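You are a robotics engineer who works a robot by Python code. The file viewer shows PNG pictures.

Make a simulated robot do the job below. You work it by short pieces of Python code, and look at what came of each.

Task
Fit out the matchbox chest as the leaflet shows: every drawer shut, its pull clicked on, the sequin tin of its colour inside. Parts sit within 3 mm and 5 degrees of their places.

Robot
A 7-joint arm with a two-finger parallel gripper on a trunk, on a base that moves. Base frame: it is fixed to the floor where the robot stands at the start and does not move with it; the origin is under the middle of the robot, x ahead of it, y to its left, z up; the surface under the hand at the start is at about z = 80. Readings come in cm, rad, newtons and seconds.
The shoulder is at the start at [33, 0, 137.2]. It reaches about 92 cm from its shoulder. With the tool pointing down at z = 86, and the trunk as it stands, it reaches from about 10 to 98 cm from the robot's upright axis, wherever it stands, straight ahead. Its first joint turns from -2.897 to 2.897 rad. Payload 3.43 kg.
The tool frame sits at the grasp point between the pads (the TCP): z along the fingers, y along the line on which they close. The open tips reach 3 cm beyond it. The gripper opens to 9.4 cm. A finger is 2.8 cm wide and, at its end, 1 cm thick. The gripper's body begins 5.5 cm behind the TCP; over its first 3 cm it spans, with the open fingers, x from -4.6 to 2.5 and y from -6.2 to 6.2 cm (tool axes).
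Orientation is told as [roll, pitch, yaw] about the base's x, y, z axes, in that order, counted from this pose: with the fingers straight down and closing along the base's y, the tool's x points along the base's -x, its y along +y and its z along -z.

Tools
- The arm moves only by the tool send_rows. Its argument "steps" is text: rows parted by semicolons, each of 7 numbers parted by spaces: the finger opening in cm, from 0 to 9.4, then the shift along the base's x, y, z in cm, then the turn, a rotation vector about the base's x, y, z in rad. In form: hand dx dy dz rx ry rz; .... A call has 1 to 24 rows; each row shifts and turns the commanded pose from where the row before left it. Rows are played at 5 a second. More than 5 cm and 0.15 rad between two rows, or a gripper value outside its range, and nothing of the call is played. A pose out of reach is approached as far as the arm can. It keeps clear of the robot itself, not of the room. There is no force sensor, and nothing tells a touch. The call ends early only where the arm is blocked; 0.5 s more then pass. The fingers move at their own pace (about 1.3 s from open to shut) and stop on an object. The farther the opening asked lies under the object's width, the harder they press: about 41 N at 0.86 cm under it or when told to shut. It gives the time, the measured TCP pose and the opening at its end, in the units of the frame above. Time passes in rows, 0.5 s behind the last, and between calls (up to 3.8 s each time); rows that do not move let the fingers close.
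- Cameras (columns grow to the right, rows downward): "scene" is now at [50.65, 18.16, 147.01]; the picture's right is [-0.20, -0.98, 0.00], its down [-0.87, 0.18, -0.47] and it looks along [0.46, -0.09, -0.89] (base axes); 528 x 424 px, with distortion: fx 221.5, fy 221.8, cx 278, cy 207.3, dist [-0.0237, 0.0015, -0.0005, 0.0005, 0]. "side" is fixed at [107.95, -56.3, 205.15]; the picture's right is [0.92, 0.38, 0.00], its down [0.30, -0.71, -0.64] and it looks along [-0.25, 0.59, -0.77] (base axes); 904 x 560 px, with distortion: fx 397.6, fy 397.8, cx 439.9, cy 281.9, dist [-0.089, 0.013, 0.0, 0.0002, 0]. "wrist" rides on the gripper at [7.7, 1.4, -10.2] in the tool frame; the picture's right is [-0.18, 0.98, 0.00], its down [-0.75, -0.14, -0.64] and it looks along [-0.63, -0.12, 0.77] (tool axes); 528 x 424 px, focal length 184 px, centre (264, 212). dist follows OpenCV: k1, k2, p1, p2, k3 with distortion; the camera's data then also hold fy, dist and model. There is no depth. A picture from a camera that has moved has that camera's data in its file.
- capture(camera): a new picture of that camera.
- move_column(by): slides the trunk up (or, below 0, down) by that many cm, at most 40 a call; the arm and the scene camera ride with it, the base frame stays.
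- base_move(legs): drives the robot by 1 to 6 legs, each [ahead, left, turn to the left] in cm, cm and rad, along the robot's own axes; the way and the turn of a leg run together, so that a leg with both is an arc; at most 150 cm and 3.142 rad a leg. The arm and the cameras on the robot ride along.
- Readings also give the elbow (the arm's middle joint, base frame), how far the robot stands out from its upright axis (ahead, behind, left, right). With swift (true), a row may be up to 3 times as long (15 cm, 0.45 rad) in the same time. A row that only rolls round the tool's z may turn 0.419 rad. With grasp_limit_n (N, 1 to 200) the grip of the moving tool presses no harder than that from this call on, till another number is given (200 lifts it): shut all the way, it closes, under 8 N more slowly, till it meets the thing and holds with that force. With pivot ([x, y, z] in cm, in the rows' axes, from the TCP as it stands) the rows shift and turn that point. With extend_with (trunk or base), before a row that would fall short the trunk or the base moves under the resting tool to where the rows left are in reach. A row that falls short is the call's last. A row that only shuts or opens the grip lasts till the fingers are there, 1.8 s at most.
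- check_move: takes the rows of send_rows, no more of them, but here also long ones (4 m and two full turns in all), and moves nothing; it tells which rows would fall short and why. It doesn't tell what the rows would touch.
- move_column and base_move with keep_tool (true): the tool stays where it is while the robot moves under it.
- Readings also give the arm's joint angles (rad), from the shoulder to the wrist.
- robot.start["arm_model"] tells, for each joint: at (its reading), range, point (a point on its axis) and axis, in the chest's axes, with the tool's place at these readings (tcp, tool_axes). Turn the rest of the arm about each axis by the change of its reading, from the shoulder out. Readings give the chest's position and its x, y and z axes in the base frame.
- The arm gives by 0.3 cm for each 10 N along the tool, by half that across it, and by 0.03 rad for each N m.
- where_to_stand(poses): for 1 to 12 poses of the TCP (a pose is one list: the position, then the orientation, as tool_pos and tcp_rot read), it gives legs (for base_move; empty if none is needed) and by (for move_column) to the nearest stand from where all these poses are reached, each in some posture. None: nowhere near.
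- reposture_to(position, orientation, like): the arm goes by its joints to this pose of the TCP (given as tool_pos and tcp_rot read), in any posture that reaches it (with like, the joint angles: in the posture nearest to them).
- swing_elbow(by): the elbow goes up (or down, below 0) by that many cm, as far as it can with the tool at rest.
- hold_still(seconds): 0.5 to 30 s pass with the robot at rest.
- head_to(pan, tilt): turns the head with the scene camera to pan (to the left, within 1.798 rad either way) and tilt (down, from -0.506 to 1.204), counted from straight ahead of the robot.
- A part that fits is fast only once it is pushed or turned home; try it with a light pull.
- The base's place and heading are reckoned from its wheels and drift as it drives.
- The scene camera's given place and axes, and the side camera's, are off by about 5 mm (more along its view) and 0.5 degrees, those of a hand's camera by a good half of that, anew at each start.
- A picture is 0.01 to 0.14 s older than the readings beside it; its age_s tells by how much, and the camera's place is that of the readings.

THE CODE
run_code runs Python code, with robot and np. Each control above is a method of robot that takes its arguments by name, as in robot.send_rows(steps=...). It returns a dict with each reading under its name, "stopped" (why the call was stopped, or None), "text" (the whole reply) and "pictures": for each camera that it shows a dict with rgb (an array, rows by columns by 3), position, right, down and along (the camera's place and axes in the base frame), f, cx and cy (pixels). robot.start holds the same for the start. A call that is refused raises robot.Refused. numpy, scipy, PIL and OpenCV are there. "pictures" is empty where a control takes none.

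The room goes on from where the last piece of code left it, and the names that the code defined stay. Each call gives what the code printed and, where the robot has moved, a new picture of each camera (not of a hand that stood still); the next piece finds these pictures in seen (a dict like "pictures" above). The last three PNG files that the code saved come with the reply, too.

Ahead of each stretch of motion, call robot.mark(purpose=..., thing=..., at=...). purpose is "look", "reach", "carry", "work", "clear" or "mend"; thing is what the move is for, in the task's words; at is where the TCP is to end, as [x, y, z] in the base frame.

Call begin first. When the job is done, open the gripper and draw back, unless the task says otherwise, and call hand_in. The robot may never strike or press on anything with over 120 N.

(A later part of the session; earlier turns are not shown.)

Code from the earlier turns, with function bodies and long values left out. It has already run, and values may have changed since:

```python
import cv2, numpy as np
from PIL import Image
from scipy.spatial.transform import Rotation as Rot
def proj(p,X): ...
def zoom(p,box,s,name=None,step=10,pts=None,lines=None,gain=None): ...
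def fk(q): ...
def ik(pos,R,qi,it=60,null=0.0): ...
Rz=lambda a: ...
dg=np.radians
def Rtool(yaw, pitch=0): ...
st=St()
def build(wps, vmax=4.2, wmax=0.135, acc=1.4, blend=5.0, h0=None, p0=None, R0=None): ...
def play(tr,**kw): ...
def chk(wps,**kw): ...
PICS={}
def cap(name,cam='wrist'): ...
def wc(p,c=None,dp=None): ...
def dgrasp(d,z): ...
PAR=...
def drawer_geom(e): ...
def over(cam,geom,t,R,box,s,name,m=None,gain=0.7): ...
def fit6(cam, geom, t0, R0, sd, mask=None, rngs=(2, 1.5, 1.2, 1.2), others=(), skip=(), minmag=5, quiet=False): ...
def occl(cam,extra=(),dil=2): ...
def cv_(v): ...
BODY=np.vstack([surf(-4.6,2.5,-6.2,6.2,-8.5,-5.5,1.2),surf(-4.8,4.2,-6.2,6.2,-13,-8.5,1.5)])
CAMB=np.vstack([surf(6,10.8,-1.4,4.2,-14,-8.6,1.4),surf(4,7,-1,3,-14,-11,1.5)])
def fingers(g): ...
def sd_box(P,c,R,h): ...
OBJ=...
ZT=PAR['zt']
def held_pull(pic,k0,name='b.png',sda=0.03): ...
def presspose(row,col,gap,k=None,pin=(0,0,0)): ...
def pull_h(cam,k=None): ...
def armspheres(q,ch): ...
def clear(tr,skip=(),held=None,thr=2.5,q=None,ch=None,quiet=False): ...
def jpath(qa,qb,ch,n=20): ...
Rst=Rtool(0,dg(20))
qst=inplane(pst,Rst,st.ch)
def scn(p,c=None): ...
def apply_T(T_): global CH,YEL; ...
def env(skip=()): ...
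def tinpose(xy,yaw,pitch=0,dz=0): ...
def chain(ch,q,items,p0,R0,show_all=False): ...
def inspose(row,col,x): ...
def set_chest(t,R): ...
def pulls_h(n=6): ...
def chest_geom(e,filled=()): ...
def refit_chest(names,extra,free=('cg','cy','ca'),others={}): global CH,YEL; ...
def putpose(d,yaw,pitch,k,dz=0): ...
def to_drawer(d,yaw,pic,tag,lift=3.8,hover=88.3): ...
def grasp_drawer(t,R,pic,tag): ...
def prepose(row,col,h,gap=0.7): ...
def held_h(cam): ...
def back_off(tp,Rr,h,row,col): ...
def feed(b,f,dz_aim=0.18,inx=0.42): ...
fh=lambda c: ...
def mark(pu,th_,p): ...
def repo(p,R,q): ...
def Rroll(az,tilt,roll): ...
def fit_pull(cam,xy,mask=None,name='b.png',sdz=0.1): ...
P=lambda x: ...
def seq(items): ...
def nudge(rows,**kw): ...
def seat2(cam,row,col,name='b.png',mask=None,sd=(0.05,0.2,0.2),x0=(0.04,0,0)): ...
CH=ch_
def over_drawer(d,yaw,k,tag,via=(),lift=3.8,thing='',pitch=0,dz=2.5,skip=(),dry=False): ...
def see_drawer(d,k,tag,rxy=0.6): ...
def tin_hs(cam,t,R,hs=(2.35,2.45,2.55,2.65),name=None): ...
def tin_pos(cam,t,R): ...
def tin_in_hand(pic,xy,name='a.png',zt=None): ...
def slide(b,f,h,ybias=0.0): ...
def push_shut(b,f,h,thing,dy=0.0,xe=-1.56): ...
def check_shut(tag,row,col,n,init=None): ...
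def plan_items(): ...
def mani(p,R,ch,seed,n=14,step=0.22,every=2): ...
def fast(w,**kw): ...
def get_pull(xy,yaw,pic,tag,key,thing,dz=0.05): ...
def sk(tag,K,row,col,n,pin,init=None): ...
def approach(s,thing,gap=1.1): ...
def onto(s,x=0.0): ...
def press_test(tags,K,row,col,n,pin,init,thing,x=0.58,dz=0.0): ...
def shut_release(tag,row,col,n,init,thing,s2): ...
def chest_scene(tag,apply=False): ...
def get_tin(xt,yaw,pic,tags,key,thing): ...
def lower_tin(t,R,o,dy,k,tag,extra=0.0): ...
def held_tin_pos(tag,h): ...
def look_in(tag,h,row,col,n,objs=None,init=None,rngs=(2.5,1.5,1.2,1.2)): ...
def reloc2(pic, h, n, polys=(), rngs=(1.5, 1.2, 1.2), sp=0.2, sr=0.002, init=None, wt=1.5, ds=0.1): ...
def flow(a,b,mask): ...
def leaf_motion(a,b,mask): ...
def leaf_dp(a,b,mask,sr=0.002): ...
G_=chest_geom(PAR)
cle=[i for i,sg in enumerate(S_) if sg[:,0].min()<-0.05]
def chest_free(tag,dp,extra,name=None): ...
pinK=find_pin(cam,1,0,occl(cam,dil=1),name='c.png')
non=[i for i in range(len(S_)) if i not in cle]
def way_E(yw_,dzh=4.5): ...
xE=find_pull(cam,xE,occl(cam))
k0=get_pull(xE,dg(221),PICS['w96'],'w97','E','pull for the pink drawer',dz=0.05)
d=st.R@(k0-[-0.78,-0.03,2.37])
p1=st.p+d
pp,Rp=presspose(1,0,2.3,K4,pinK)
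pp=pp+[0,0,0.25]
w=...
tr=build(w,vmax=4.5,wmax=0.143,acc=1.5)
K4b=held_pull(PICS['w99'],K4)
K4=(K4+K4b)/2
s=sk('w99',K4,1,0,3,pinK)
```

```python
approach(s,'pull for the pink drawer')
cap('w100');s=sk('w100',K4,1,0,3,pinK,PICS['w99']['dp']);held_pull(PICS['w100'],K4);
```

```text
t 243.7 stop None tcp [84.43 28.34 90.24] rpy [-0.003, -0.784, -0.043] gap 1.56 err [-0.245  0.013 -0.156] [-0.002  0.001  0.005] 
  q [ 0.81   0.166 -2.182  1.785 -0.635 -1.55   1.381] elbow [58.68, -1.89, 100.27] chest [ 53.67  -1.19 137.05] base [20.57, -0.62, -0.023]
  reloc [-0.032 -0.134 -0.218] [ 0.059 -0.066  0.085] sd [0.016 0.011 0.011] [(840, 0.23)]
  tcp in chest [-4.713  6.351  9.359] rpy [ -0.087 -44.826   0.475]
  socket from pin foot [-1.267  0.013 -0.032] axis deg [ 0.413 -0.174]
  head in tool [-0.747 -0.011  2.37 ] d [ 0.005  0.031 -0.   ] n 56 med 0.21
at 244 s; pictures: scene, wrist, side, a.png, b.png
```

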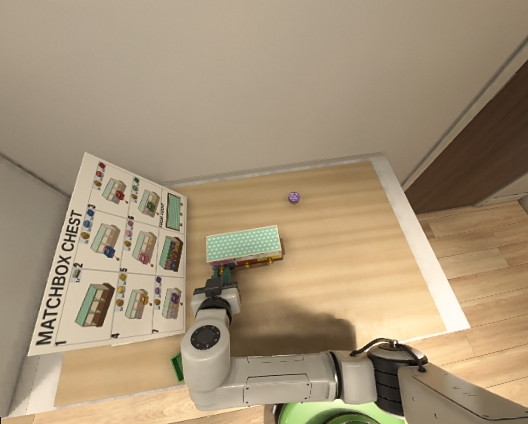

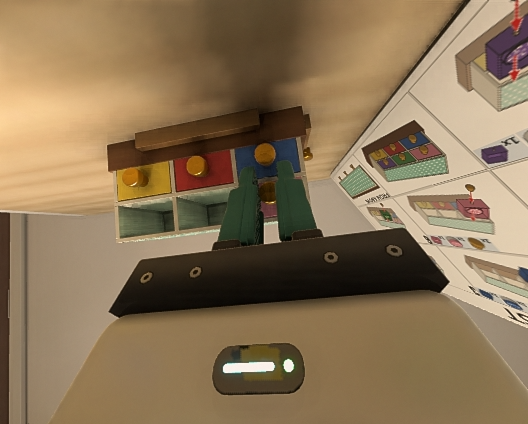

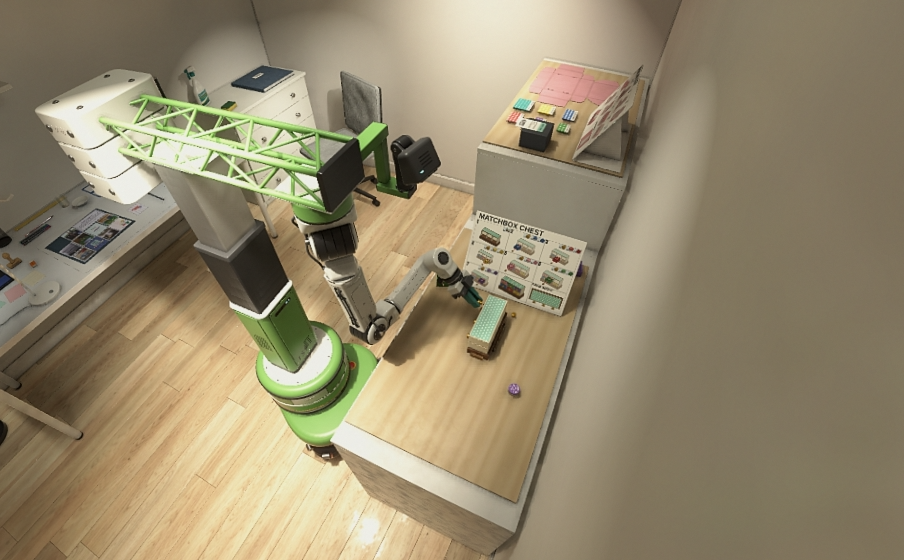

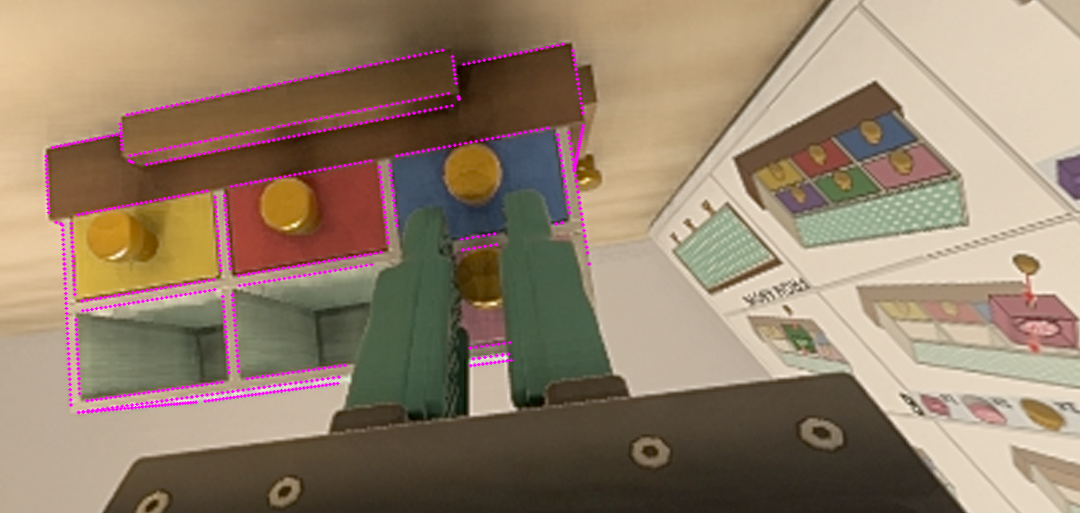

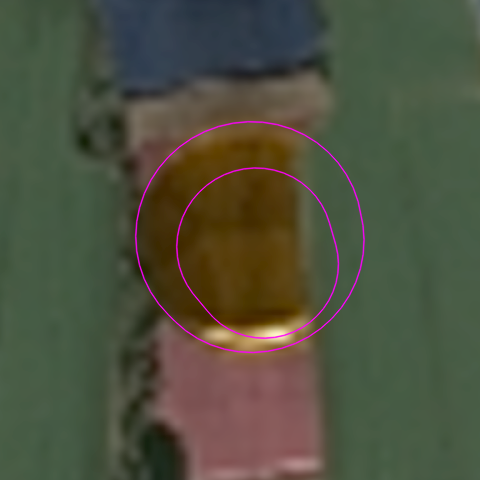

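```python
def lift_of(tag,n):
    cam=wc(PICS[tag]);m=occl(cam,pull_h(cam)+pulls_h(n))
    t1,R1=fit6(cam,G_,np.r_[CH[:2],ZT],Rz(CH[2]),[.3,.3,.3,.01,.03,.02],m,skip=cle,quiet=True)
    t2,R2=fit6(cam,G_,t1,R1,[.01,.1,.3,.001,.001,.001],m,skip=non,quiet=True,rngs=(3,2,1.5,1.2));print('  cleat rel chest',R1.T@(t2-t1),'chest turn',np.degrees(Rot.from_matrix(Rz(CH[2]).T@R1).as_rotvec()))
lift_of('w100',3)
s[2]*=0.5;onto(s)
cap('w101');s=sk('w101',K4,1,0,3,pinK,PICS['w100']['dp']);held_pull(PICS['w101'],K4);lift_of('w101',3)
```

```text
cleat rel chest [-0.001  0.05   0.029] chest turn [-0.039  0.135 -0.039]
t 245.0 stop None tcp [85.64 28.29 90.27] rpy [-0.003, -0.783, -0.042] gap 1.56 err [-0.3    0.04  -0.142] [-0.002  0.002  0.006] 
  q [ 0.805  0.14  -2.126  1.77  -0.644 -1.517  1.335] elbow [58.13, -0.93, 100.26] chest [ 53.66  -1.19 137.05] base [20.56, -0.62, -0.023]
  reloc [-0.005 -0.111 -0.193] [-0.115  0.044  0.321] sd [0.015 0.009 0.01 ] [(851, 0.27)]
  tcp in chest [-3.536  6.389  9.417] rpy [ -0.156 -44.806   0.758]
  socket from pin foot [-0.09   0.065  0.025] axis deg [ 0.647 -0.194]
  head in tool [-0.74  -0.021  2.368] d [ 0.009  0.022 -0.007] n 56 med 0.2
  cleat rel chest [0.002 0.033 0.049] chest turn [-0.027  0.124 -0.14 ]
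at 245 s; pictures: scene, wrist, side, a.png, b.png
```

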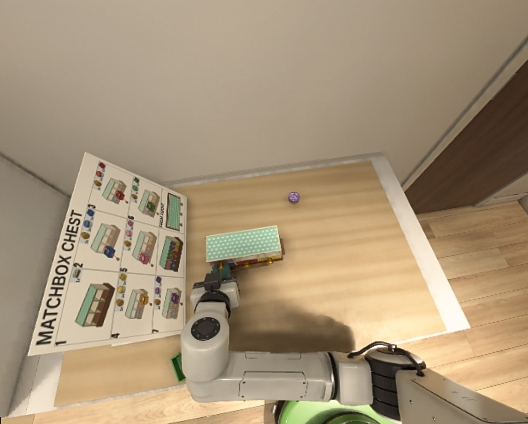

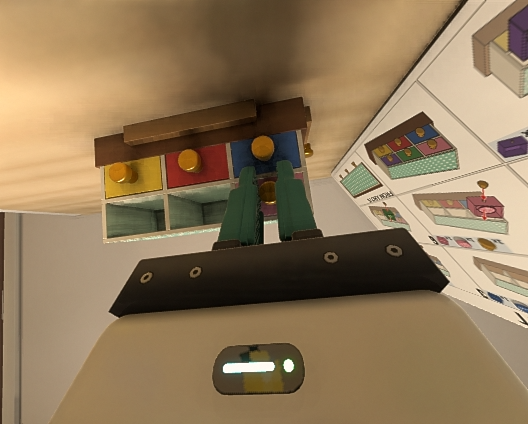

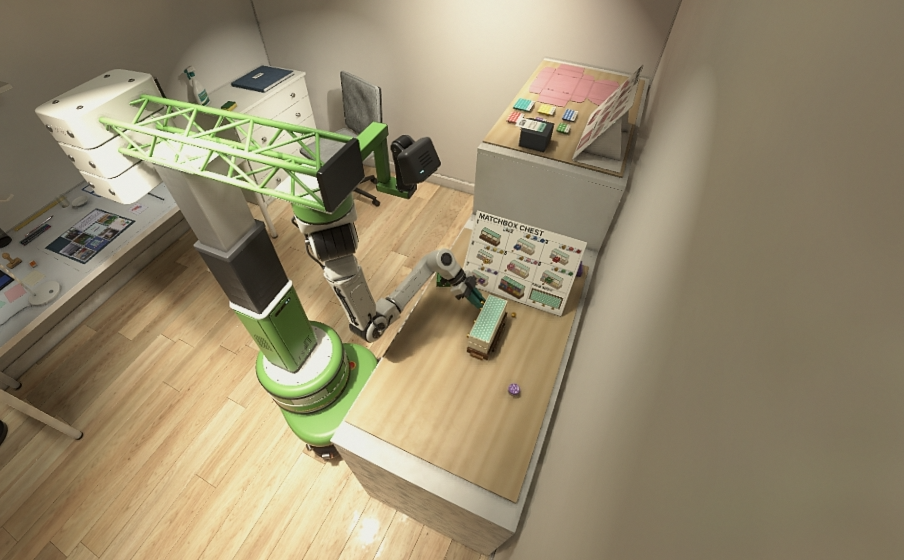

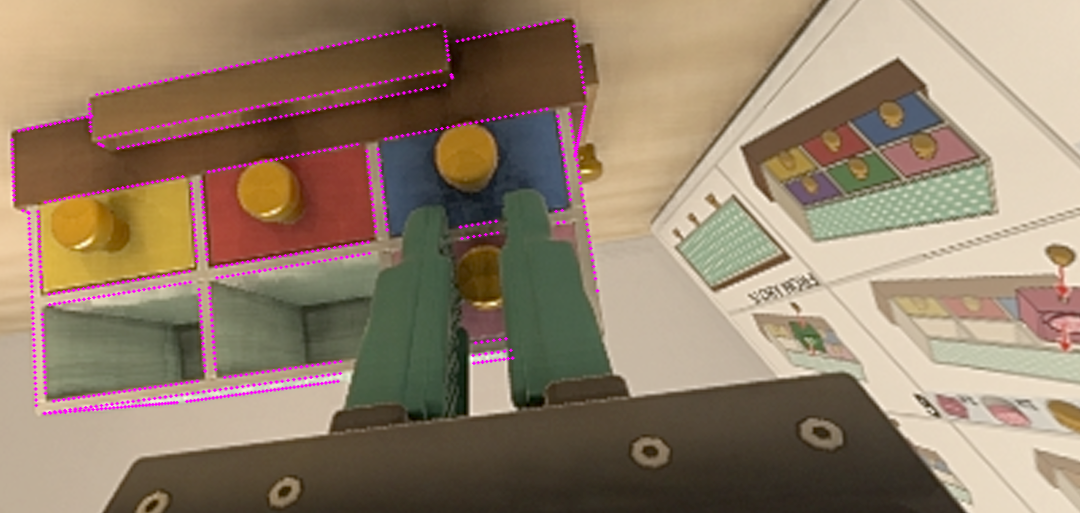

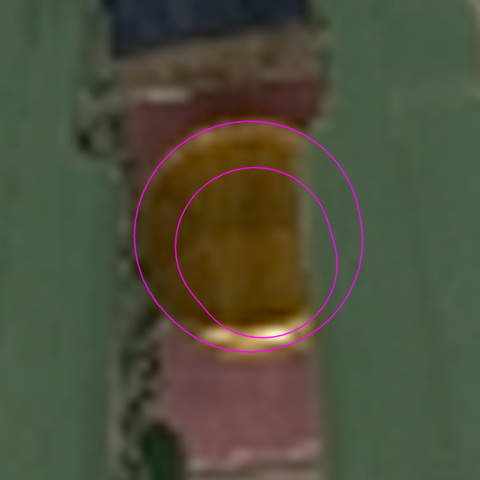

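```python
def press(tag,K,row,col,n,pin,init,thing,x=0.55,dz=-0.25):
    mark('work',thing,st.p+cv_([x,0,dz]))
    nudge([(0,x*f,0,dz*f) for f in(0.35,0.72,1,1)])
    cap(tag);s1=sk(tag,K,row,col,n,pin,init);lift_of(tag,n);held_pull(PICS[tag],K);return s1
def tug(tag,tag0,K,row,col,n,pin,init,x=0.55,dz=-0.25):
    nudge([(0,-(x+0.7)*f,0,-dz*min(1,f*(x+0.7)/x)) for f in(0.24,0.52,0.8,1)])
    cap(tag);s2=sk(tag,K,row,col,n,pin,init)
    Image.fromarray(np.hstack([zoom(PICS[n_],(215,140,335,245),5,gain=0.7) for n_ in(tag0,tag)])).save('b.png');return s2
s1=press('w102',K4,1,0,3,pinK,PICS['w101']['dp'],'pull for the pink drawer')
```

```text
t 245.9 stop None tcp [85.77 28.28 90.3 ] rpy [-0.003, -0.783, -0.046] gap 1.56 err [-0.72   0.058  0.138] [-0.002  0.002  0.002] 
  q [ 0.803  0.129 -2.11   1.763 -0.649 -1.51   1.328] elbow [58.07, -1.11, 100.19] chest [ 53.67  -1.17 137.09] base [20.55, -0.62, -0.023]
  reloc [ 0.032 -0.154 -0.23 ] [-0.06  -0.327  0.243] sd [0.015 0.009 0.01 ] [(853, 0.24)]
  tcp in chest [-3.379  6.38   9.37 ] rpy [ -0.102 -45.093   0.379]
  socket from pin foot [ 0.072  0.036 -0.004] axis deg [0.306 0.093]
  cleat rel chest [ 0.002  0.03  -0.026] chest turn [-0.037  0.281 -0.225]
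  head in tool [-0.738 -0.019  2.367] d [ 0.009  0.023 -0.009] n 56 med 0.24
at 246 s; pictures: scene, wrist, side, a.png, b.png
```

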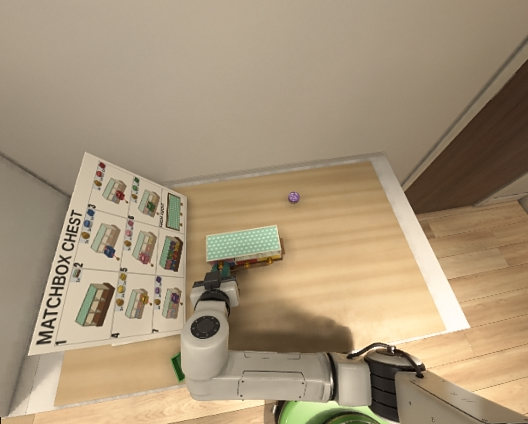

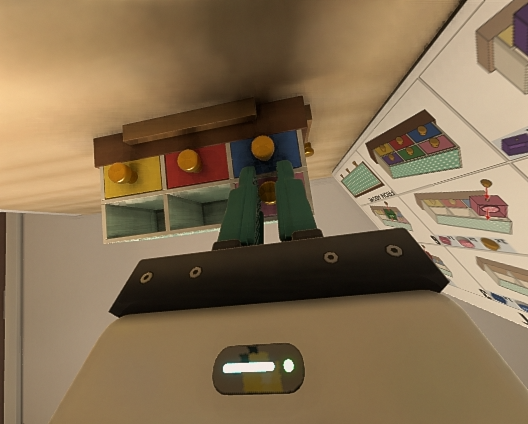

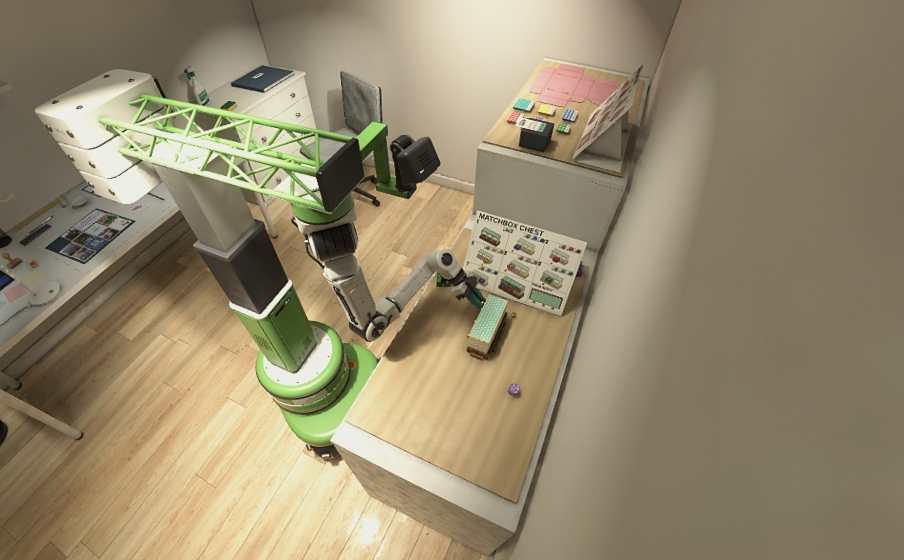

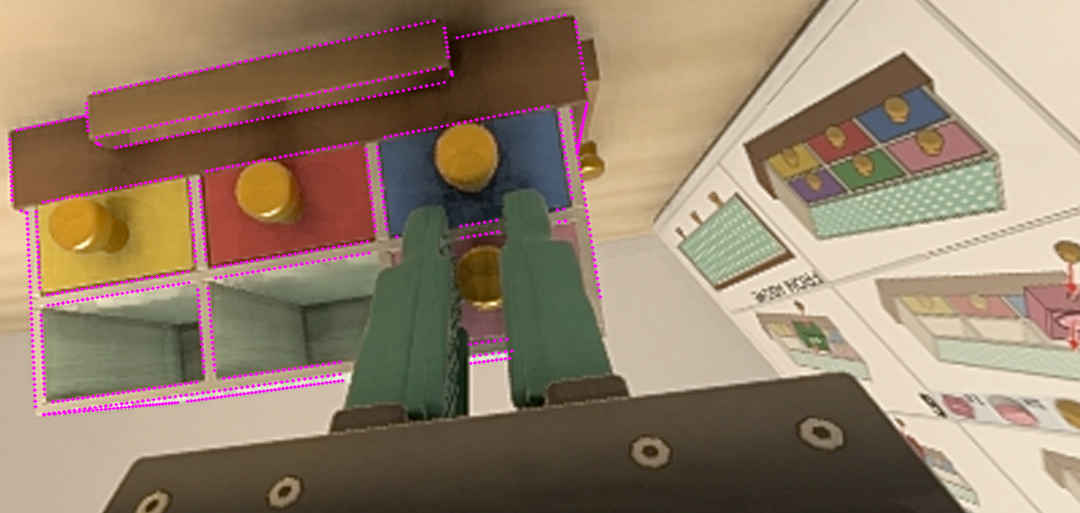

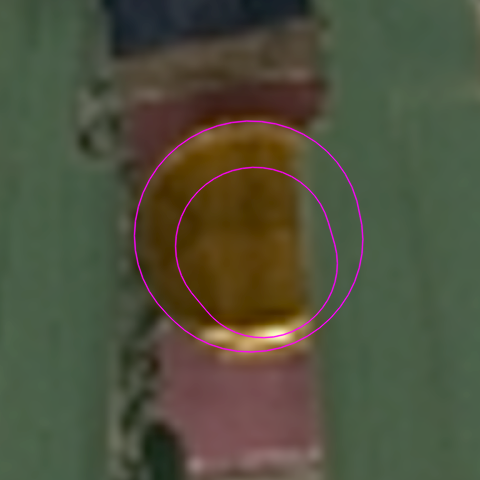

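```python
s2=tug('w103','w102',K4,1,0,3,pinK,PICS['w101']['dp'])
```

```text
t 247.2 stop None tcp [85.13 28.3  90.22] rpy [-0.004, -0.784, -0.041] gap 1.56 err [-0.111  0.015 -0.192] [-0.003  0.002  0.006] 
  q [ 0.801  0.159 -2.154  1.78  -0.637 -1.538  1.363] elbow [58.72, -1.94, 99.82] chest [ 53.65  -1.09 137.14] base [20.57, -0.62, -0.023]
  reloc [-0.129 -0.123 -0.1  ] [-0.008  0.08   0.414] sd [0.016 0.01  0.011] [(850, 0.28)]
  tcp in chest [-4.158  6.327  9.444] rpy [ -0.17  -44.835   0.753]
  socket from pin foot [-0.711  0.002  0.054] axis deg [ 0.633 -0.165]
at 247 s; pictures: scene, wrist, side, a.png, b.png
```

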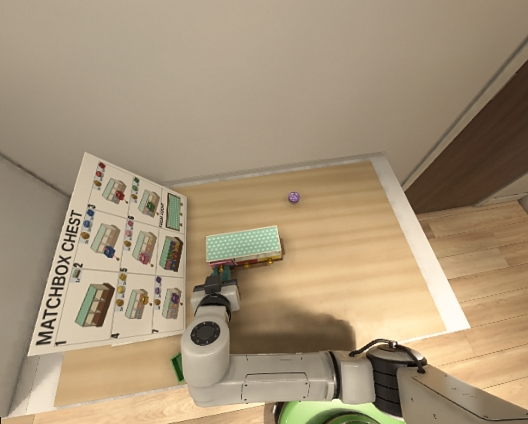

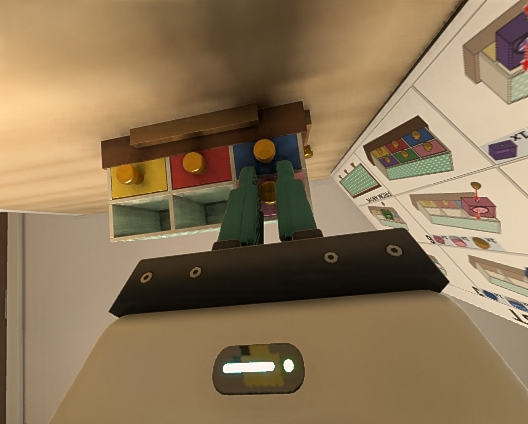

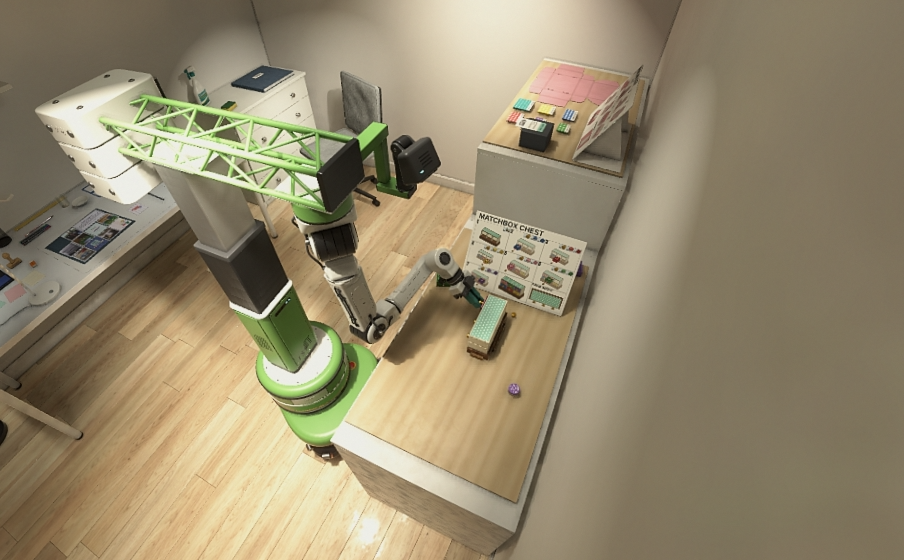

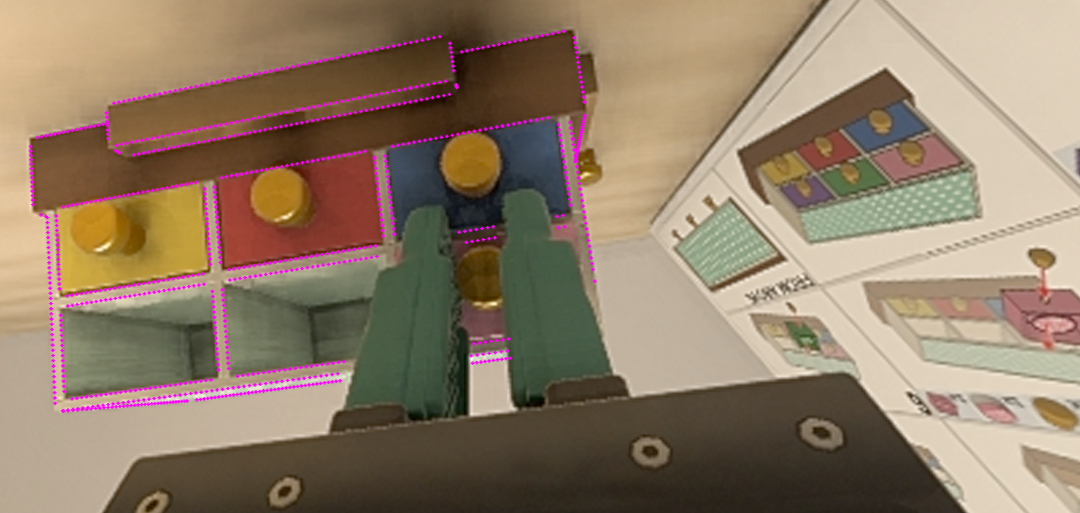

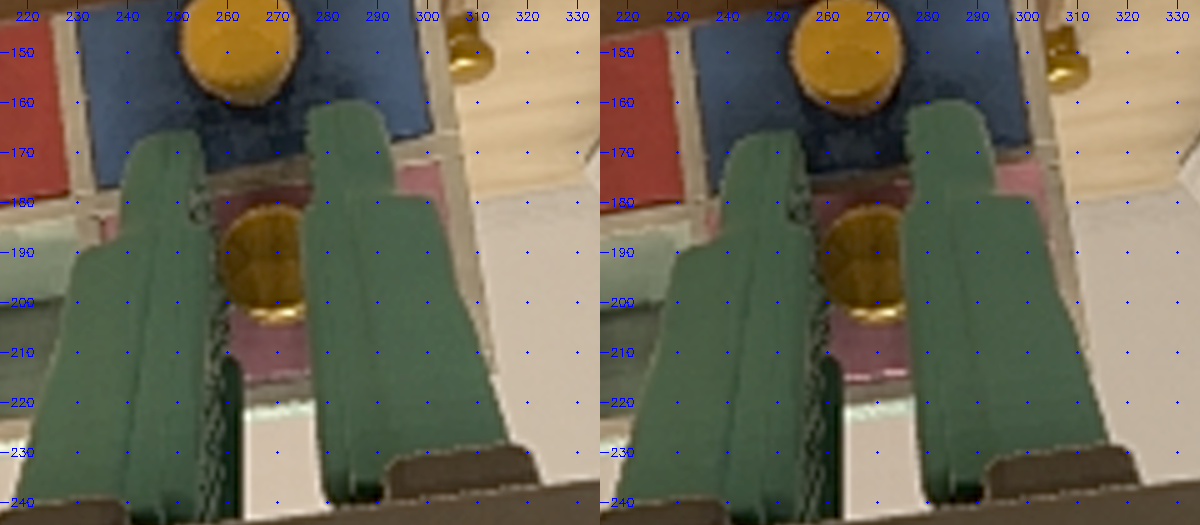

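```python
shut_release('w104',1,0,3,PICS['w101']['dp'],'pink drawer',s2)
refit_chest(['w104'],lambda c:pulls_h(4));print(CH)
c=scn(PICS['s83']);gd=OBJ['green'][1];u=proj(c,np.r_[gd[:2],ZT+1.5])[0];bx=[int(v) for v in(u[0]-35,u[1]-30,u[0]+35,u[1]+30)]
t,R_=fit6(c,drawer_geom(PAR),np.r_[gd[:2],ZT],Rz(gd[2]),[.5,.5,.02,.001,.001,.03],np.zeros((424,528),bool),rngs=(2,1.5,1.2));over(c,drawer_geom(PAR),t,R_,bx,9,'c.png');print(gd,t,np.degrees(np.arctan2(R_[1,0],R_[0,0])))
```

```text
t 249.0 stop None tcp [85.82 28.18 90.35] rpy [-0.004, -0.781, -0.043] gap 3.11 err [-0.182 -0.067 -0.062] [-0.003  0.005  0.004] 
  q [ 0.796  0.138 -2.112  1.77  -0.642 -1.517  1.332] elbow [58.2, -1.09, 99.93] chest [ 53.65  -1.1  137.14] base [20.57, -0.62, -0.023]
  reloc [ 0.007 -0.096 -0.175] [-0.036  0.027  0.335] sd [0.015 0.01  0.009] [(847, 0.28)]
  tcp in chest [-3.34   6.329  9.5  ] rpy [ -0.181 -44.674   0.675]
  pull seat (1, 0) [ 0.082  0.052 -0.035] n 90
{'cg': (0.146, 0.013), 'cy': (0.006, 0.024), 'ca': (0.043, 0.028)}
cal [-0.529 -0.45   0.671  0.    -0.003 -0.   ] [0. 0. 0. 0. 0. 0.]
{'chest': (array([88.742, 21.713]), np.float64(-3.36))}
{'w104': [0.0, 0.0, -0.17]}
w104 chest 676 0.22; 
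  map moved [-0.03  0.09] -0.48
[88.742 21.713 -0.059]
  fit6 d [-0.309  0.192 -0.   ] [ 0.006 -0.001  0.747] sd [0.018 0.018 0.02 ] [0.057 0.057 0.38 ] n 260 med 0.18
[68.378 39.866  1.913] [68.301 39.511 80.639] 110.3472445691661
at 249 s; pictures: scene, wrist, side, b.png, c.png
```

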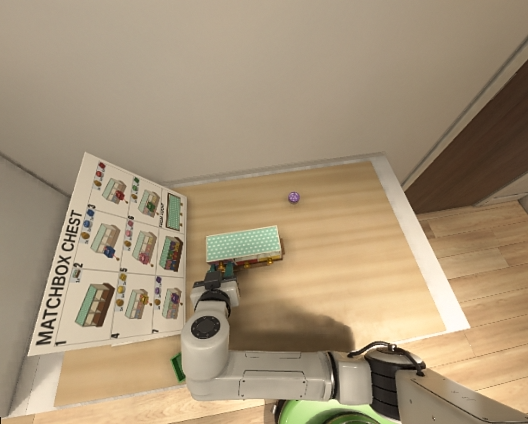

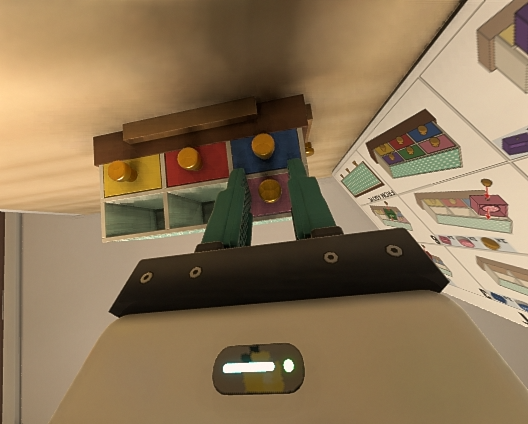

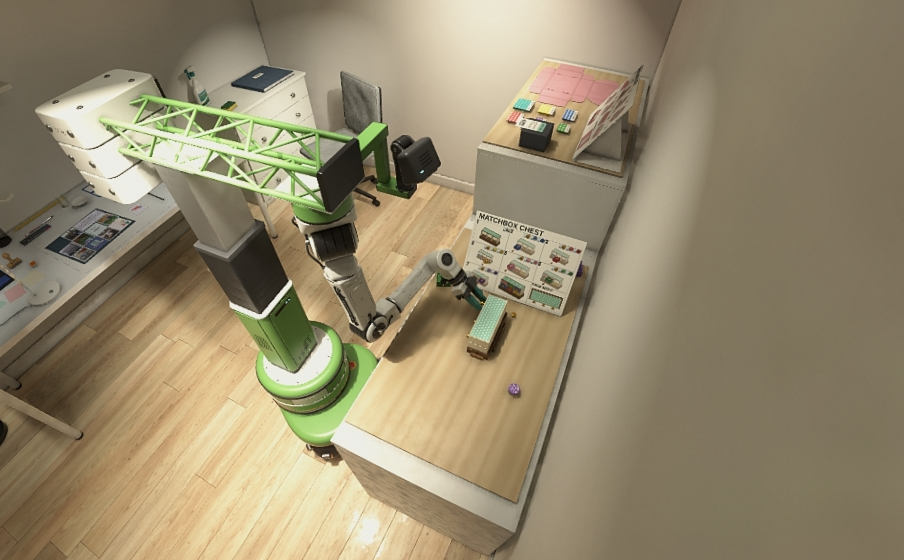

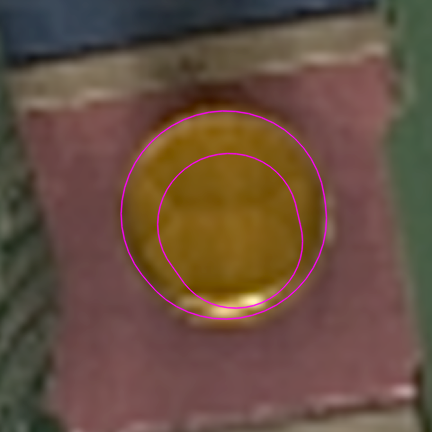

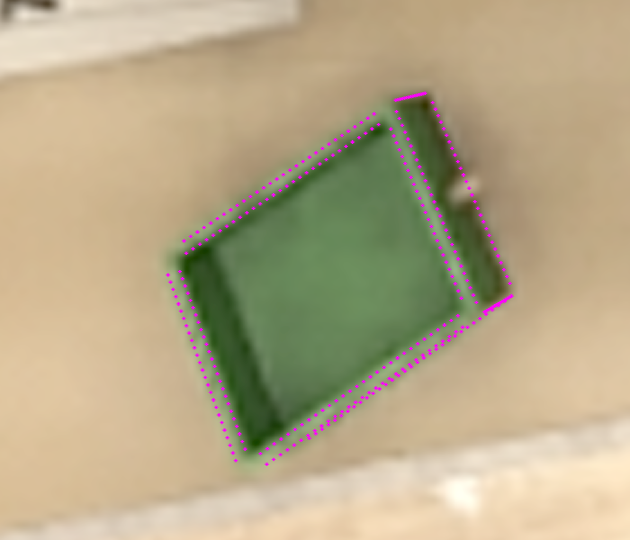

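```python
ch_=CH.copy();apply_T([0.03,-0.09,dg(0.48)]);CH=ch_;OBJ['green']=('d',np.array([68.35,39.55,dg(110.3)]));print(OBJ)
gd=OBJ['green'][1];gt=OBJ['gtin'][1];gyw=gd[2]-np.pi/2;k=np.array([0,0,2.0]);h=np.array([2.55,0,-3.85])
items=[('gth',*tinpose(gt,gyw,0,4.4)),('gt',*tinpose(gt,gyw)),('up',*tinpose(gt,gyw,0,3)),('out',np.array([69,63,88.5]),Rtool(gyw,dg(0))),('out2',np.array([66.5,54,89]),Rtool(gyw,dg(0))),('put',*putpose(gd,gyw,0,k,4.0)),('put0',*putpose(gd,gyw,0,k)),('gh',dgrasp(gd,88.2),Rtool(gd[2])),('gg',dgrasp(gd,84.5),Rtool(gd[2])),('l',dgrasp(gd,88),Rtool(gd[2])),('v',np.array([73,28,91.3]),Rtool(dg(40))),('pre',*prepose(1,1,h)),('ins',*inspose(1,1,-1.6))]
for ch in([36,60,137.1],[38,62,137.1],[38,62,141],[36,55,141],[40,64,141]):
    ch=np.array(ch,float);p=np.r_[ch[0]+28,64,90.5];q,e,_=ik(p-ch,Rst,np.array(qst));chain(ch,q,items,p,Rst)
```

```text
{'green': ('d', array([68.35 , 39.55 ,  1.925])), 'ptin': ('t', array([107.604,   3.338])), 'gtin': ('t', array([81.526, 64.201])), 'C': ('p', array([99.61 , 32.463])), 'F': ('p', array([98.753, 69.092])), 'purple': ('d', array([117.711,  65.003,   1.75 ]))}
[ 36.   60.  137.1] gth e0.0 m0.09(j6) ez102 leaflet2 | gt e0.0 m0.22(j6) ez102 leaflet2 | up e0.0 m0.13(j6) ez102 leaflet2 | out e0.0 m0.04(j6) ez100 leaflet3 | out2 e0.0 m0.03(j6) ez100 leaflet4 | put e0.0 m0.04(j6) ez100 leaflet7 | put0 e0.0 m0.16(j6) ez100 leaflet5 | gh e0.0 m0.08(j6) ez101 leaflet8 | gg e0.0 m0.19(j6) ez101 leaflet6 | l e0.0 m0.08(j6) ez101 leaflet8 | v e0.0 m0.09(j6) ez104 leaflet11 | pre e0.0 m0.32(j6) ez112 leaflet10 | ins e0.0 m0.47(j6) ez117 chest10
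[ 38.   62.  137.1] gth e0.0 m0.07(j6) ez101 leaflet2 | gt e0.0 m0.20(j6) ez101 leaflet2 | up e0.0 m0.11(j6) ez101 leaflet2 | out e0.0 m0.04(j6) ez100 leaflet3 | out2 e0.0 m0.03(j6) ez100 leaflet4 | put e0.0 m0.03(j6) ez100 leaflet7 | put0 e0.0 m0.15(j6) ez100 leaflet5 | gh e0.0 m0.08(j6) ez101 leaflet7 | gg e0.0 m0.18(j6) ez100 leaflet6 | l e0.0 m0.08(j6) ez101 leaflet7 | v e0.0 m0.10(j6) ez104 leaflet9 | pre e0.0 m0.32(j6) ez112 leaflet9 | ins e0.0 m0.47(j6) ez116 chest10
[ 38.  62. 141.] gth e0.0 m0.19(j6) ez105 leaflet2 | gt e0.0 m0.32(j6) ez105 leaflet2 | up e0.0 m0.23(j6) ez105 leaflet2 | out e0.0 m0.17(j6) ez104 leaflet3 | out2 e0.0 m0.15(j6) ez104 leaflet4 | put e0.0 m0.15(j6) ez104 leaflet7 | put0 e0.0 m0.27(j6) ez104 leaflet5 | gh e0.0 m0.19(j6) ez104 leaflet8 | gg e0.0 m0.30(j6) ez104 leaflet6 | l e0.0 m0.20(j6) ez104 leaflet8 | v e0.0 m0.21(j6) ez108 leaflet9 | pre e0.0 m0.46(j6) ez116 leaflet10 | ins e0.0 m0.38(j4) ez122 chest10
[ 36.  55. 141.] gth e0.0 m0.21(j6) ez106 leaflet2 | gt e0.0 m0.34(j6) ez106 leaflet2 | up e0.0 m0.25(j6) ez106 leaflet2 | out e0.0 m0.16(j6) ez104 leaflet3 | out2 e0.0 m0.15(j6) ez104 leaflet4 | put e0.0 m0.14(j6) ez104 leaflet7 | put0 e0.0 m0.27(j6) ez104 leaflet6 | gh e0.0 m0.18(j6) ez104 leaflet8 | gg e0.0 m0.29(j6) ez104 leaflet7 | l e0.0 m0.19(j6) ez104 leaflet8 | v e0.0 m0.15(j6) ez106 leaflet13 | pre e0.0 m0.35(j6) ez113 chest11 | ins e0.0 m0.48(j6) ez117 chest10
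[ 40.  64. 141.] gth e0.0 m0.17(j6) ez105 leaflet2 | gt e0.0 m0.30(j6) ez105 leaflet2 | up e0.0 m0.21(j6) ez105 leaflet2 | out e0.0 m0.17(j6) ez104 leaflet3 | out2 e0.0 m0.16(j6) ez104 leaflet4 | put e0.0 m0.15(j6) ez104 leaflet7 | put0 e0.0 m0.27(j6) ez104 leaflet5 | gh e0.0 m0.19(j6) ez104 leaflet7 | gg e0.0 m0.30(j6) ez104 leaflet6 | l e0.0 m0.20(j6) ez104 leaflet7 | v e0.0 m0.22(j6) ez108 leaflet7 | pre e0.0 m0.47(j6) ez117 leaflet9 | ins e0.0 m0.40(j4) ez122 chest10
at 249 s; pictures: none, as the robot has not moved
```

```python
w=[(st.p+cv_([-2.8,0,0.6]),st.R,3.4,1.5),(st.p+cv_([-6,-2.5,2.0]),Rtool(CH[2],dg(40)),5.0)];tr=build(w);q1=clear(tr,thr=4)
pS=np.r_[st.ch[:2]+[27,5],90.8];RS=Rtool(dg(12),dg(20));qS,e,pts=ik(pS-st.ch,RS,np.array(qst));print(qS,e,pts[3]+st.ch);jpath(q1,qS,st.ch)
def ride(q,ch0,legs,held=None,g=5,thr=5):
    E=env();best={};p,R,_,_=fk(q);c=np.array(ch0,float);k=0
    for L_ in legs:
        for s in np.linspace(0,1,25):
            ch=c+np.r_[L_[:2],0]*s;A=armspheres(q,ch);k+=1
            parts={'fing':(fingers(g)@R.T+p+ch,0),'body':(BODY@R.T+p+ch,0),'cam':(CAMB@R.T+p+ch,0),'arm':(A[:,:3],A[:,3])}
            if held is not None: parts['held']=(held@R.T+p+ch,0)
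            for pn,(P,r) in parts.items():
                for en,b in E.items():
                    d=(sd_box(P,*b)-r).min()
                    if d<best.get((pn,en),(99,))[0]: best[(pn,en)]=(d,k)
        c=c+np.r_[L_[:2],0]
    print('  ride to',c,'hand',np.round(p+c,1),', '.join('%s-%s %.1f@%d'%(*k,*v) for k,v in sorted(best.items(),key=lambda kv:kv[1][0]) if v[0]<thr))
ride(qS,st.ch,[[-16.6,59.5]],thr=7);ride(qS,st.ch,[[-14,25],[-2.6,34.5]],thr=7)
print(st.r['chest axes'],st.r['robot x, y, heading'])
```

```text
rows 5 ik err 0.0 margin 0.22 q [ 0.76  0.32 -2.3   1.99 -0.47 -1.79  1.53] elbow [ 62.  -6. 101.] | near: fing-chest 0.7@0
[-0.151 -0.431 -0.231  2.347 -0.142 -1.578  0.11 ] 0.0015421426967004508 [ 41.474  -2.078 101.934]
  joint path near: [(('fing', 'chest'), np.float64(1.5)), (('fing', 'plinth'), np.float64(6.8)), (('fing', 'table'), np.float64(6.8)), (('body', 'chest'), np.float64(8.8)), (('cam', 'green'), np.float64(9.1))]
[[80.0, 26.0, 92.0], [82.0, 29.0, 96.0], [84.0, 29.0, 99.0], [85.0, 27.0, 99.0], [85.0, 22.0, 97.0], [84.0, 16.0, 94.0], [82.0, 7.0, 91.0]]
  ride to [ 37.05  58.4  137.14] hand [64.1 63.4 90.8] fing-leaflet 2.3@16, fing-green 3.6@16, body-leaflet 3.8@17, fing-chest 6.8@2, fing-table 6.8@1
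  ride to [ 37.05  58.4  137.14] hand [64.1 63.4 90.8] fing-green 3.6@35, fing-leaflet 6.0@39, body-leaflet 6.3@44, fing-table 6.8@1
[[0.9998, -0.0191, -0.0001], [0.0191, 0.9998, -0.0001], [0.0001, 0.0001, 1.0]] [20.57, -0.62, -0.023]
at 249 s; pictures: none, as the robot has not moved
```

```python
for off,pt in(([31,9],8),([29,12],10),([28,16],10)):
    pS=np.r_[st.ch[:2]+off,90.5];RS=Rtool(dg(15),dg(pt))
    w=[(st.p+cv_([-2.8,0,0.6]),st.R,3.4,1.5),(st.p+cv_([-5,-4,1.5]),Rtool(CH[2],dg(35)),4.0,3),(pS,RS,5.0)];tr=build(w);q1=clear(tr,thr=4);chk(w)
    ch=np.array([36.5,63.8-off[1],137.1]);d=ch-st.ch
    ride(q1,st.ch,[[d[0]+0.5,22],[-0.5,d[1]-22]],thr=7)
    chain(ch,q1,items,pS+d,RS)
```

```text
rows 10 ik err 0.0 margin 0.21 q [ 1.14  0.84 -2.26  2.28  0.49 -1.58  1.11] elbow [ 67. -24. 111.] | near: fing-chest 0.8@0
10 rows; every row is in reach
  my ik [ 1.14  0.84 -2.26  2.28  0.49 -1.58  1.11] 0.0 elbow [ 67. -24. 111.] lowest 100
  ride to [ 36.5   54.8  137.14] hand [67.5 63.8 90.5] body-leaflet 1.7@44, fing-chest 2.6@1, fing-green 3.5@33, fing-leaflet 3.8@38, fing-plinth 4.4@1, arm-leaflet 4.9@45, body-chest 5.6@1, fing-table 6.7@1
[ 36.5  54.8 137.1] gth e0.0 m0.55(j6) ez116 leaflet0 | gt e0.0 m0.62(j6) ez114 leaflet-0 | up e0.0 m0.57(j6) ez115 leaflet-0 | out e0.0 m0.40(j4) ez112 leaflet3 | out2 e0.0 m0.28(j3) ez114 leaflet4 | put e0.0 m0.34(j3) ez120 leaflet9 | put0 e0.0 m0.31(j3) ez117 leaflet8 | gh e0.0 m0.22(j3) ez127 leaflet10 | gg e0.0 m0.20(j3) ez123 leaflet9 | l e0.0 m0.22(j3) ez127 leaflet10 | v e0.0 m0.33(j3) ez131 chest17 | pre e0.0 m0.42(j3) ez130 chest11 | ins e0.0 m0.45(j3) ez129 chest10
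  rows 9 ik err 0.0 margin 0.2 q [ 1.1   0.79 -2.32  2.3   0.39 -1.61  1.19] elbow [ 67. -22. 109.] | near: fing-chest 0.9@0
9 rows; every row is in reach
  my ik [ 1.1   0.79 -2.32  2.3   0.39 -1.61  1.19] 0.0 elbow [ 67. -22. 109.] lowest 100
  ride to [ 36.5   51.8  137.14] hand [65.5 63.8 90.5] fing-green 3.5@33, body-leaflet 3.9@43, fing-chest 4.3@2, fing-plinth 5.0@1, fing-leaflet 5.7@37, body-chest 6.0@1, fing-table 6.7@1
[ 36.5  51.8 137.1] gth e0.0 m0.52(j6) ez115 leaflet-0 | gt e0.0 m0.59(j6) ez113 leaflet-1 | up e0.0 m0.54(j6) ez114 leaflet-1 | out e0.0 m0.41(j6) ez111 leaflet3 | out2 e0.0 m0.30(j3) ez113 leaflet4 | put e0.0 m0.34(j3) ez118 leaflet9 | put0 e0.0 m0.30(j3) ez116 leaflet8 | gh e0.0 m0.22(j3) ez126 leaflet10 | gg e0.0 m0.20(j3) ez122 leaflet9 | l e0.0 m0.22(j3) ez126 leaflet10 | v e0.0 m0.34(j3) ez130 chest17 | pre e0.0 m0.44(j3) ez129 chest11 | ins e0.0 m0.47(j3) ez129 chest10
  rows 9 ik err 0.0 margin 0.23 q [ 1.05  0.65 -2.28  2.27  0.33 -1.71  1.17] elbow [ 66. -18. 106.] | near: fing-chest 0.9@0
9 rows; every row is in reach
  my ik [ 1.05  0.65 -2.28  2.27  0.33 -1.71  1.17] 0.0 elbow [ 66. -18. 106.] lowest 100
  ride to [ 36.5   47.8  137.14] hand [64.5 63.8 90.5] fing-green 3.5@33, fing-chest 3.7@1, body-leaflet 4.8@42, fing-plinth 5.1@1, body-chest 6.0@1, fing-table 6.7@1, fing-leaflet 6.7@35
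[ 36.5  47.8 137.1] gth e0.0 m0.37(j6) ez110 leaflet-0 | gt e0.0 m0.45(j6) ez109 leaflet0 | up e0.0 m0.39(j6) ez110 leaflet-0 | out e0.0 m0.27(j6) ez107 leaflet3 | out2 e0.0 m0.30(j6) ez108 leaflet4 | put e0.0 m0.37(j4) ez112 leaflet9 | put0 e0.0 m0.35(j3) ez110 leaflet8 | gh e0.0 m0.28(j3) ez121 leaflet10 | gg e0.0 m0.26(j3) ez118 leaflet9 | l e0.0 m0.28(j3) ez121 leaflet10 | v e0.0 m0.48(j3) ez122 chest17 | pre e0.0 m0.68(j3) ez122 chest11 | ins e0.0 m0.73(j3) ez123 chest10
at 249 s; pictures: scene, wrist, side
```

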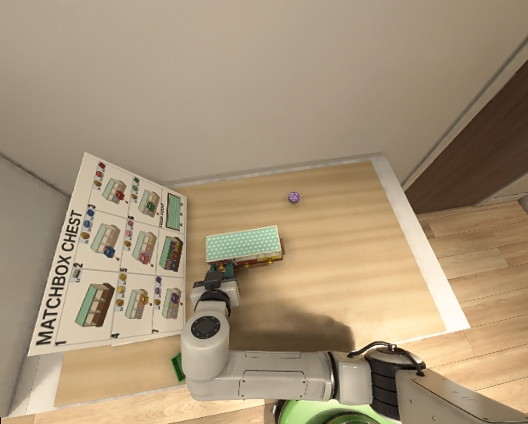

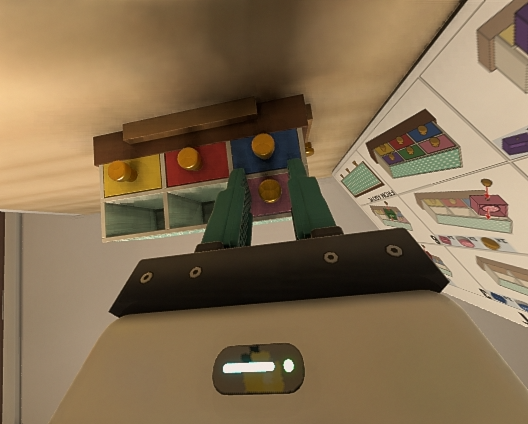

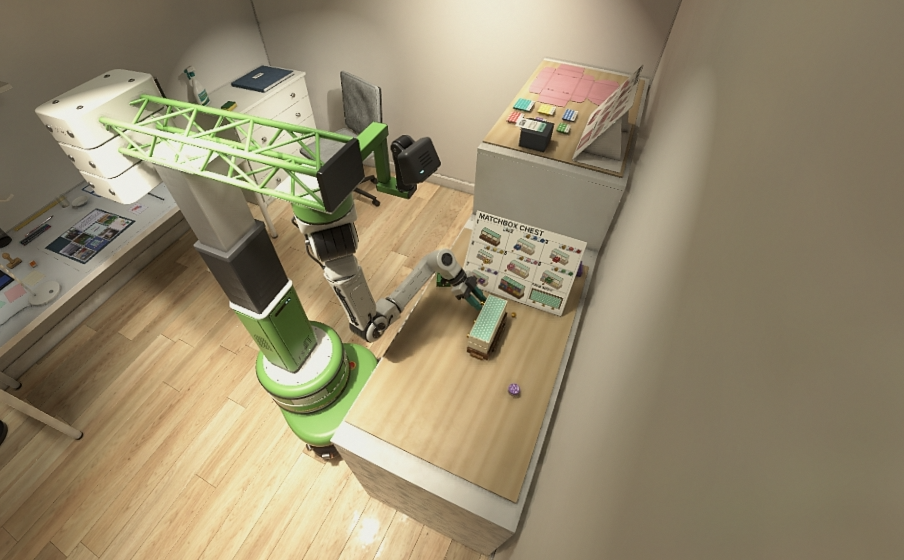

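```python
pS=np.r_[st.ch[:2]+[27,5],90.8];RS=Rtool(dg(12),dg(20));qS,e,pts=ik(pS-st.ch,RS,np.array(qst))
for off,pt in(([-8,-2,2],40),([-9,-5,2],35),([-7,-9,2],35),([-10,0,1.5],45)):
    w=[(st.p+cv_([-2.8,0,0.6]),st.R,3.4,1.5),(st.p+cv_(off),Rtool(CH[2],dg(pt)),5.0)];tr=build(w);q1=clear(tr,thr=4);jpath(q1,qS,st.ch)
```

```text
rows 5 ik err 0.0 margin 0.18 q [ 0.72  0.32 -2.32  1.99 -0.48 -1.82  1.56] elbow [ 62.  -5. 101.] | near: fing-chest 0.9@0
  joint path near: [(('fing', 'chest'), np.float64(1.9)), (('fing', 'plinth'), np.float64(6.8)), (('fing', 'table'), np.float64(6.8)), (('body', 'chest'), np.float64(8.8)), (('cam', 'green'), np.float64(9.2))]
[[78.0, 27.0, 92.0], [81.0, 30.0, 96.0], [83.0, 30.0, 99.0], [84.0, 27.0, 99.0], [84.0, 23.0, 97.0], [83.0, 16.0, 94.0], [81.0, 7.0, 91.0]]
  rows 6 ik err 0.0 margin 0.12 q [ 0.75  0.44 -2.41  2.12 -0.33 -1.88  1.66] elbow [ 65.  -8. 102.] | near: fing-chest 0.8@0
  joint path near: [(('fing', 'chest'), np.float64(1.9)), (('fing', 'table'), np.float64(6.8)), (('fing', 'plinth'), np.float64(7.0)), (('body', 'chest'), np.float64(9.1)), (('cam', 'green'), np.float64(11.9))]
[[77.0, 24.0, 92.0], [80.0, 29.0, 97.0], [82.0, 30.0, 101.0], [84.0, 28.0, 101.0], [85.0, 24.0, 99.0], [84.0, 17.0, 95.0], [82.0, 8.0, 92.0]]
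  rows 7 ik err 0.0 margin 0.09 q [ 0.78  0.62 -2.48  2.21 -0.23 -1.85  1.77] elbow [ 69. -13. 105.] | near: fing-chest 0.7@0
  joint path near: [(('fing', 'chest'), np.float64(1.9)), (('fing', 'table'), np.float64(6.8)), (('fing', 'plinth'), np.float64(7.3)), (('body', 'chest'), np.float64(9.3)), (('fing', 'prop1'), np.float64(12.4))]
[[78.0, 20.0, 92.0], [82.0, 27.0, 99.0], [84.0, 30.0, 103.0], [86.0, 29.0, 104.0], [87.0, 25.0, 102.0], [86.0, 18.0, 97.0], [82.0, 8.0, 92.0]]
  rows 6 ik err 0.0 margin 0.19 q [ 0.65  0.26 -2.32  1.9  -0.61 -1.82  1.61] elbow [ 61.  -3. 101.] | near: fing-chest 0.7@0
  joint path near: [(('fing', 'chest'), np.float64(2.5)), (('fing', 'plinth'), np.float64(6.4)), (('fing', 'table'), np.float64(6.8)), (('cam', 'green'), np.float64(7.9)), (('fing', 'green'), np.float64(8.4))]
[[76.0, 29.0, 92.0], [79.0, 31.0, 95.0], [81.0, 31.0, 97.0], [83.0, 28.0, 97.0], [83.0, 23.0, 95.0], [83.0, 16.0, 93.0], [81.0, 7.0, 91.0]]
at 249 s; pictures: none, as the robot has not moved
```

```python
w=[(st.p+cv_([-2.8,0,0.6]),st.R,3.4,1.5),(st.p+cv_([-10,0,2.0]),Rtool(CH[2],dg(45)),5.0)];tr=build(w);q1=clear(tr,thr=4)
for off,z,pt in(([25,5],93,25),([25,7],92.5,25),([24,8],92,22)):
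    pS=np.r_[st.ch[:2]+off,z];RS=Rtool(dg(12),dg(pt));qS,e,pts=ik(pS-st.ch,RS,np.array(qst));print(qS,e,pts[3]+st.ch);jpath(q1,qS,st.ch)
    ch=np.array([37,58,137.1]);d=ch-st.ch;ride(qS,st.ch,[d],thr=7)
    chain(ch,qS,items[:8],pS+d,RS)
```

```text
rows 6 ik err 0.0 margin 0.19 q [ 0.66  0.25 -2.31  1.91 -0.61 -1.82  1.59] elbow [ 61.  -3. 101.] | near: fing-chest 0.7@0
[-0.16  -0.533 -0.252  2.447 -0.187 -1.491  0.114] 0.0034215949793499584 [ 37.944  -2.677 103.38 ]
  joint path near: [(('fing', 'chest'), np.float64(4.5)), (('cam', 'green'), np.float64(8.3)), (('fing', 'table'), np.float64(8.6)), (('fing', 'green'), np.float64(8.7)), (('fing', 'plinth'), np.float64(8.7))]
[[76.0, 29.0, 92.0], [78.0, 32.0, 96.0], [80.0, 31.0, 98.0], [81.0, 29.0, 98.0], [82.0, 24.0, 97.0], [81.0, 16.0, 95.0], [79.0, 7.0, 93.0]]
  ride to [ 37.    58.   137.14] hand [62. 63. 93.] fing-leaflet 4.5@16, fing-green 5.8@13, body-leaflet 6.8@17
[ 37.   58.  137.1] gth e0.0 m0.09(j6) ez102 leaflet2 | gt e0.0 m0.21(j6) ez102 leaflet2 | up e0.0 m0.13(j6) ez102 leaflet2 | out e0.0 m0.04(j6) ez100 leaflet3 | out2 e0.0 m0.03(j6) ez100 leaflet4 | put e0.0 m0.03(j6) ez100 leaflet7 | put0 e0.0 m0.15(j6) ez100 leaflet5 | gh e0.0 m0.07(j6) ez100 leaflet8
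[-0.178 -0.523 -0.305  2.414 -0.236 -1.478  0.171] 5.13641719163916e-06 [ 38.258  -2.707 103.238]
  joint path near: [(('fing', 'chest'), np.float64(4.9)), (('cam', 'green'), np.float64(8.3)), (('fing', 'table'), np.float64(8.5)), (('fing', 'plinth'), np.float64(8.6)), (('fing', 'green'), np.float64(8.7))]
[[76.0, 29.0, 92.0], [78.0, 32.0, 96.0], [80.0, 32.0, 98.0], [81.0, 30.0, 98.0], [81.0, 25.0, 97.0], [81.0, 18.0, 95.0], [79.0, 9.0, 93.0]]
  ride to [ 37.    58.   137.14] hand [62.  65.  92.5] fing-leaflet 3.9@15, fing-green 5.3@15, body-leaflet 6.1@16
[ 37.   58.  137.1] gth e0.0 m0.09(j6) ez102 leaflet2 | gt e0.0 m0.21(j6) ez102 leaflet2 | up e0.0 m0.13(j6) ez102 leaflet2 | out e0.0 m0.04(j6) ez100 leaflet3 | out2 e0.0 m0.03(j6) ez100 leaflet4 | put e0.0 m0.03(j6) ez100 leaflet7 | put0 e0.0 m0.15(j6) ez100 leaflet5 | gh e0.0 m0.07(j6) ez100 leaflet8
[-0.187 -0.513 -0.339  2.402 -0.254 -1.533  0.204] 1.1427369014329506e-05 [ 38.52   -2.679 103.119]
  joint path near: [(('fing', 'chest'), np.float64(5.9)), (('fing', 'table'), np.float64(8.0)), (('cam', 'green'), np.float64(8.3)), (('fing', 'green'), np.float64(8.7)), (('fing', 'plinth'), np.float64(8.7))]
[[76.0, 29.0, 92.0], [78.0, 32.0, 96.0], [79.0, 32.0, 98.0], [80.0, 30.0, 98.0], [80.0, 25.0, 97.0], [80.0, 19.0, 94.0], [78.0, 10.0, 92.0]]
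  ride to [ 37.    58.   137.14] hand [61. 66. 92.] fing-leaflet 4.6@15, fing-green 4.8@15, body-leaflet 6.4@15
[ 37.   58.  137.1] gth e0.0 m0.09(j6) ez102 leaflet2 | gt e0.0 m0.21(j6) ez102 leaflet2 | up e0.0 m0.13(j6) ez102 leaflet2 | out e0.0 m0.04(j6) ez100 leaflet3 | out2 e0.0 m0.03(j6) ez100 leaflet4 | put e0.0 m0.03(j6) ez100 leaflet7 | put0 e0.0 m0.15(j6) ez100 leaflet5 | gh e0.0 m0.07(j6) ez100 leaflet8
at 249 s; pictures: none, as the robot has not moved
```

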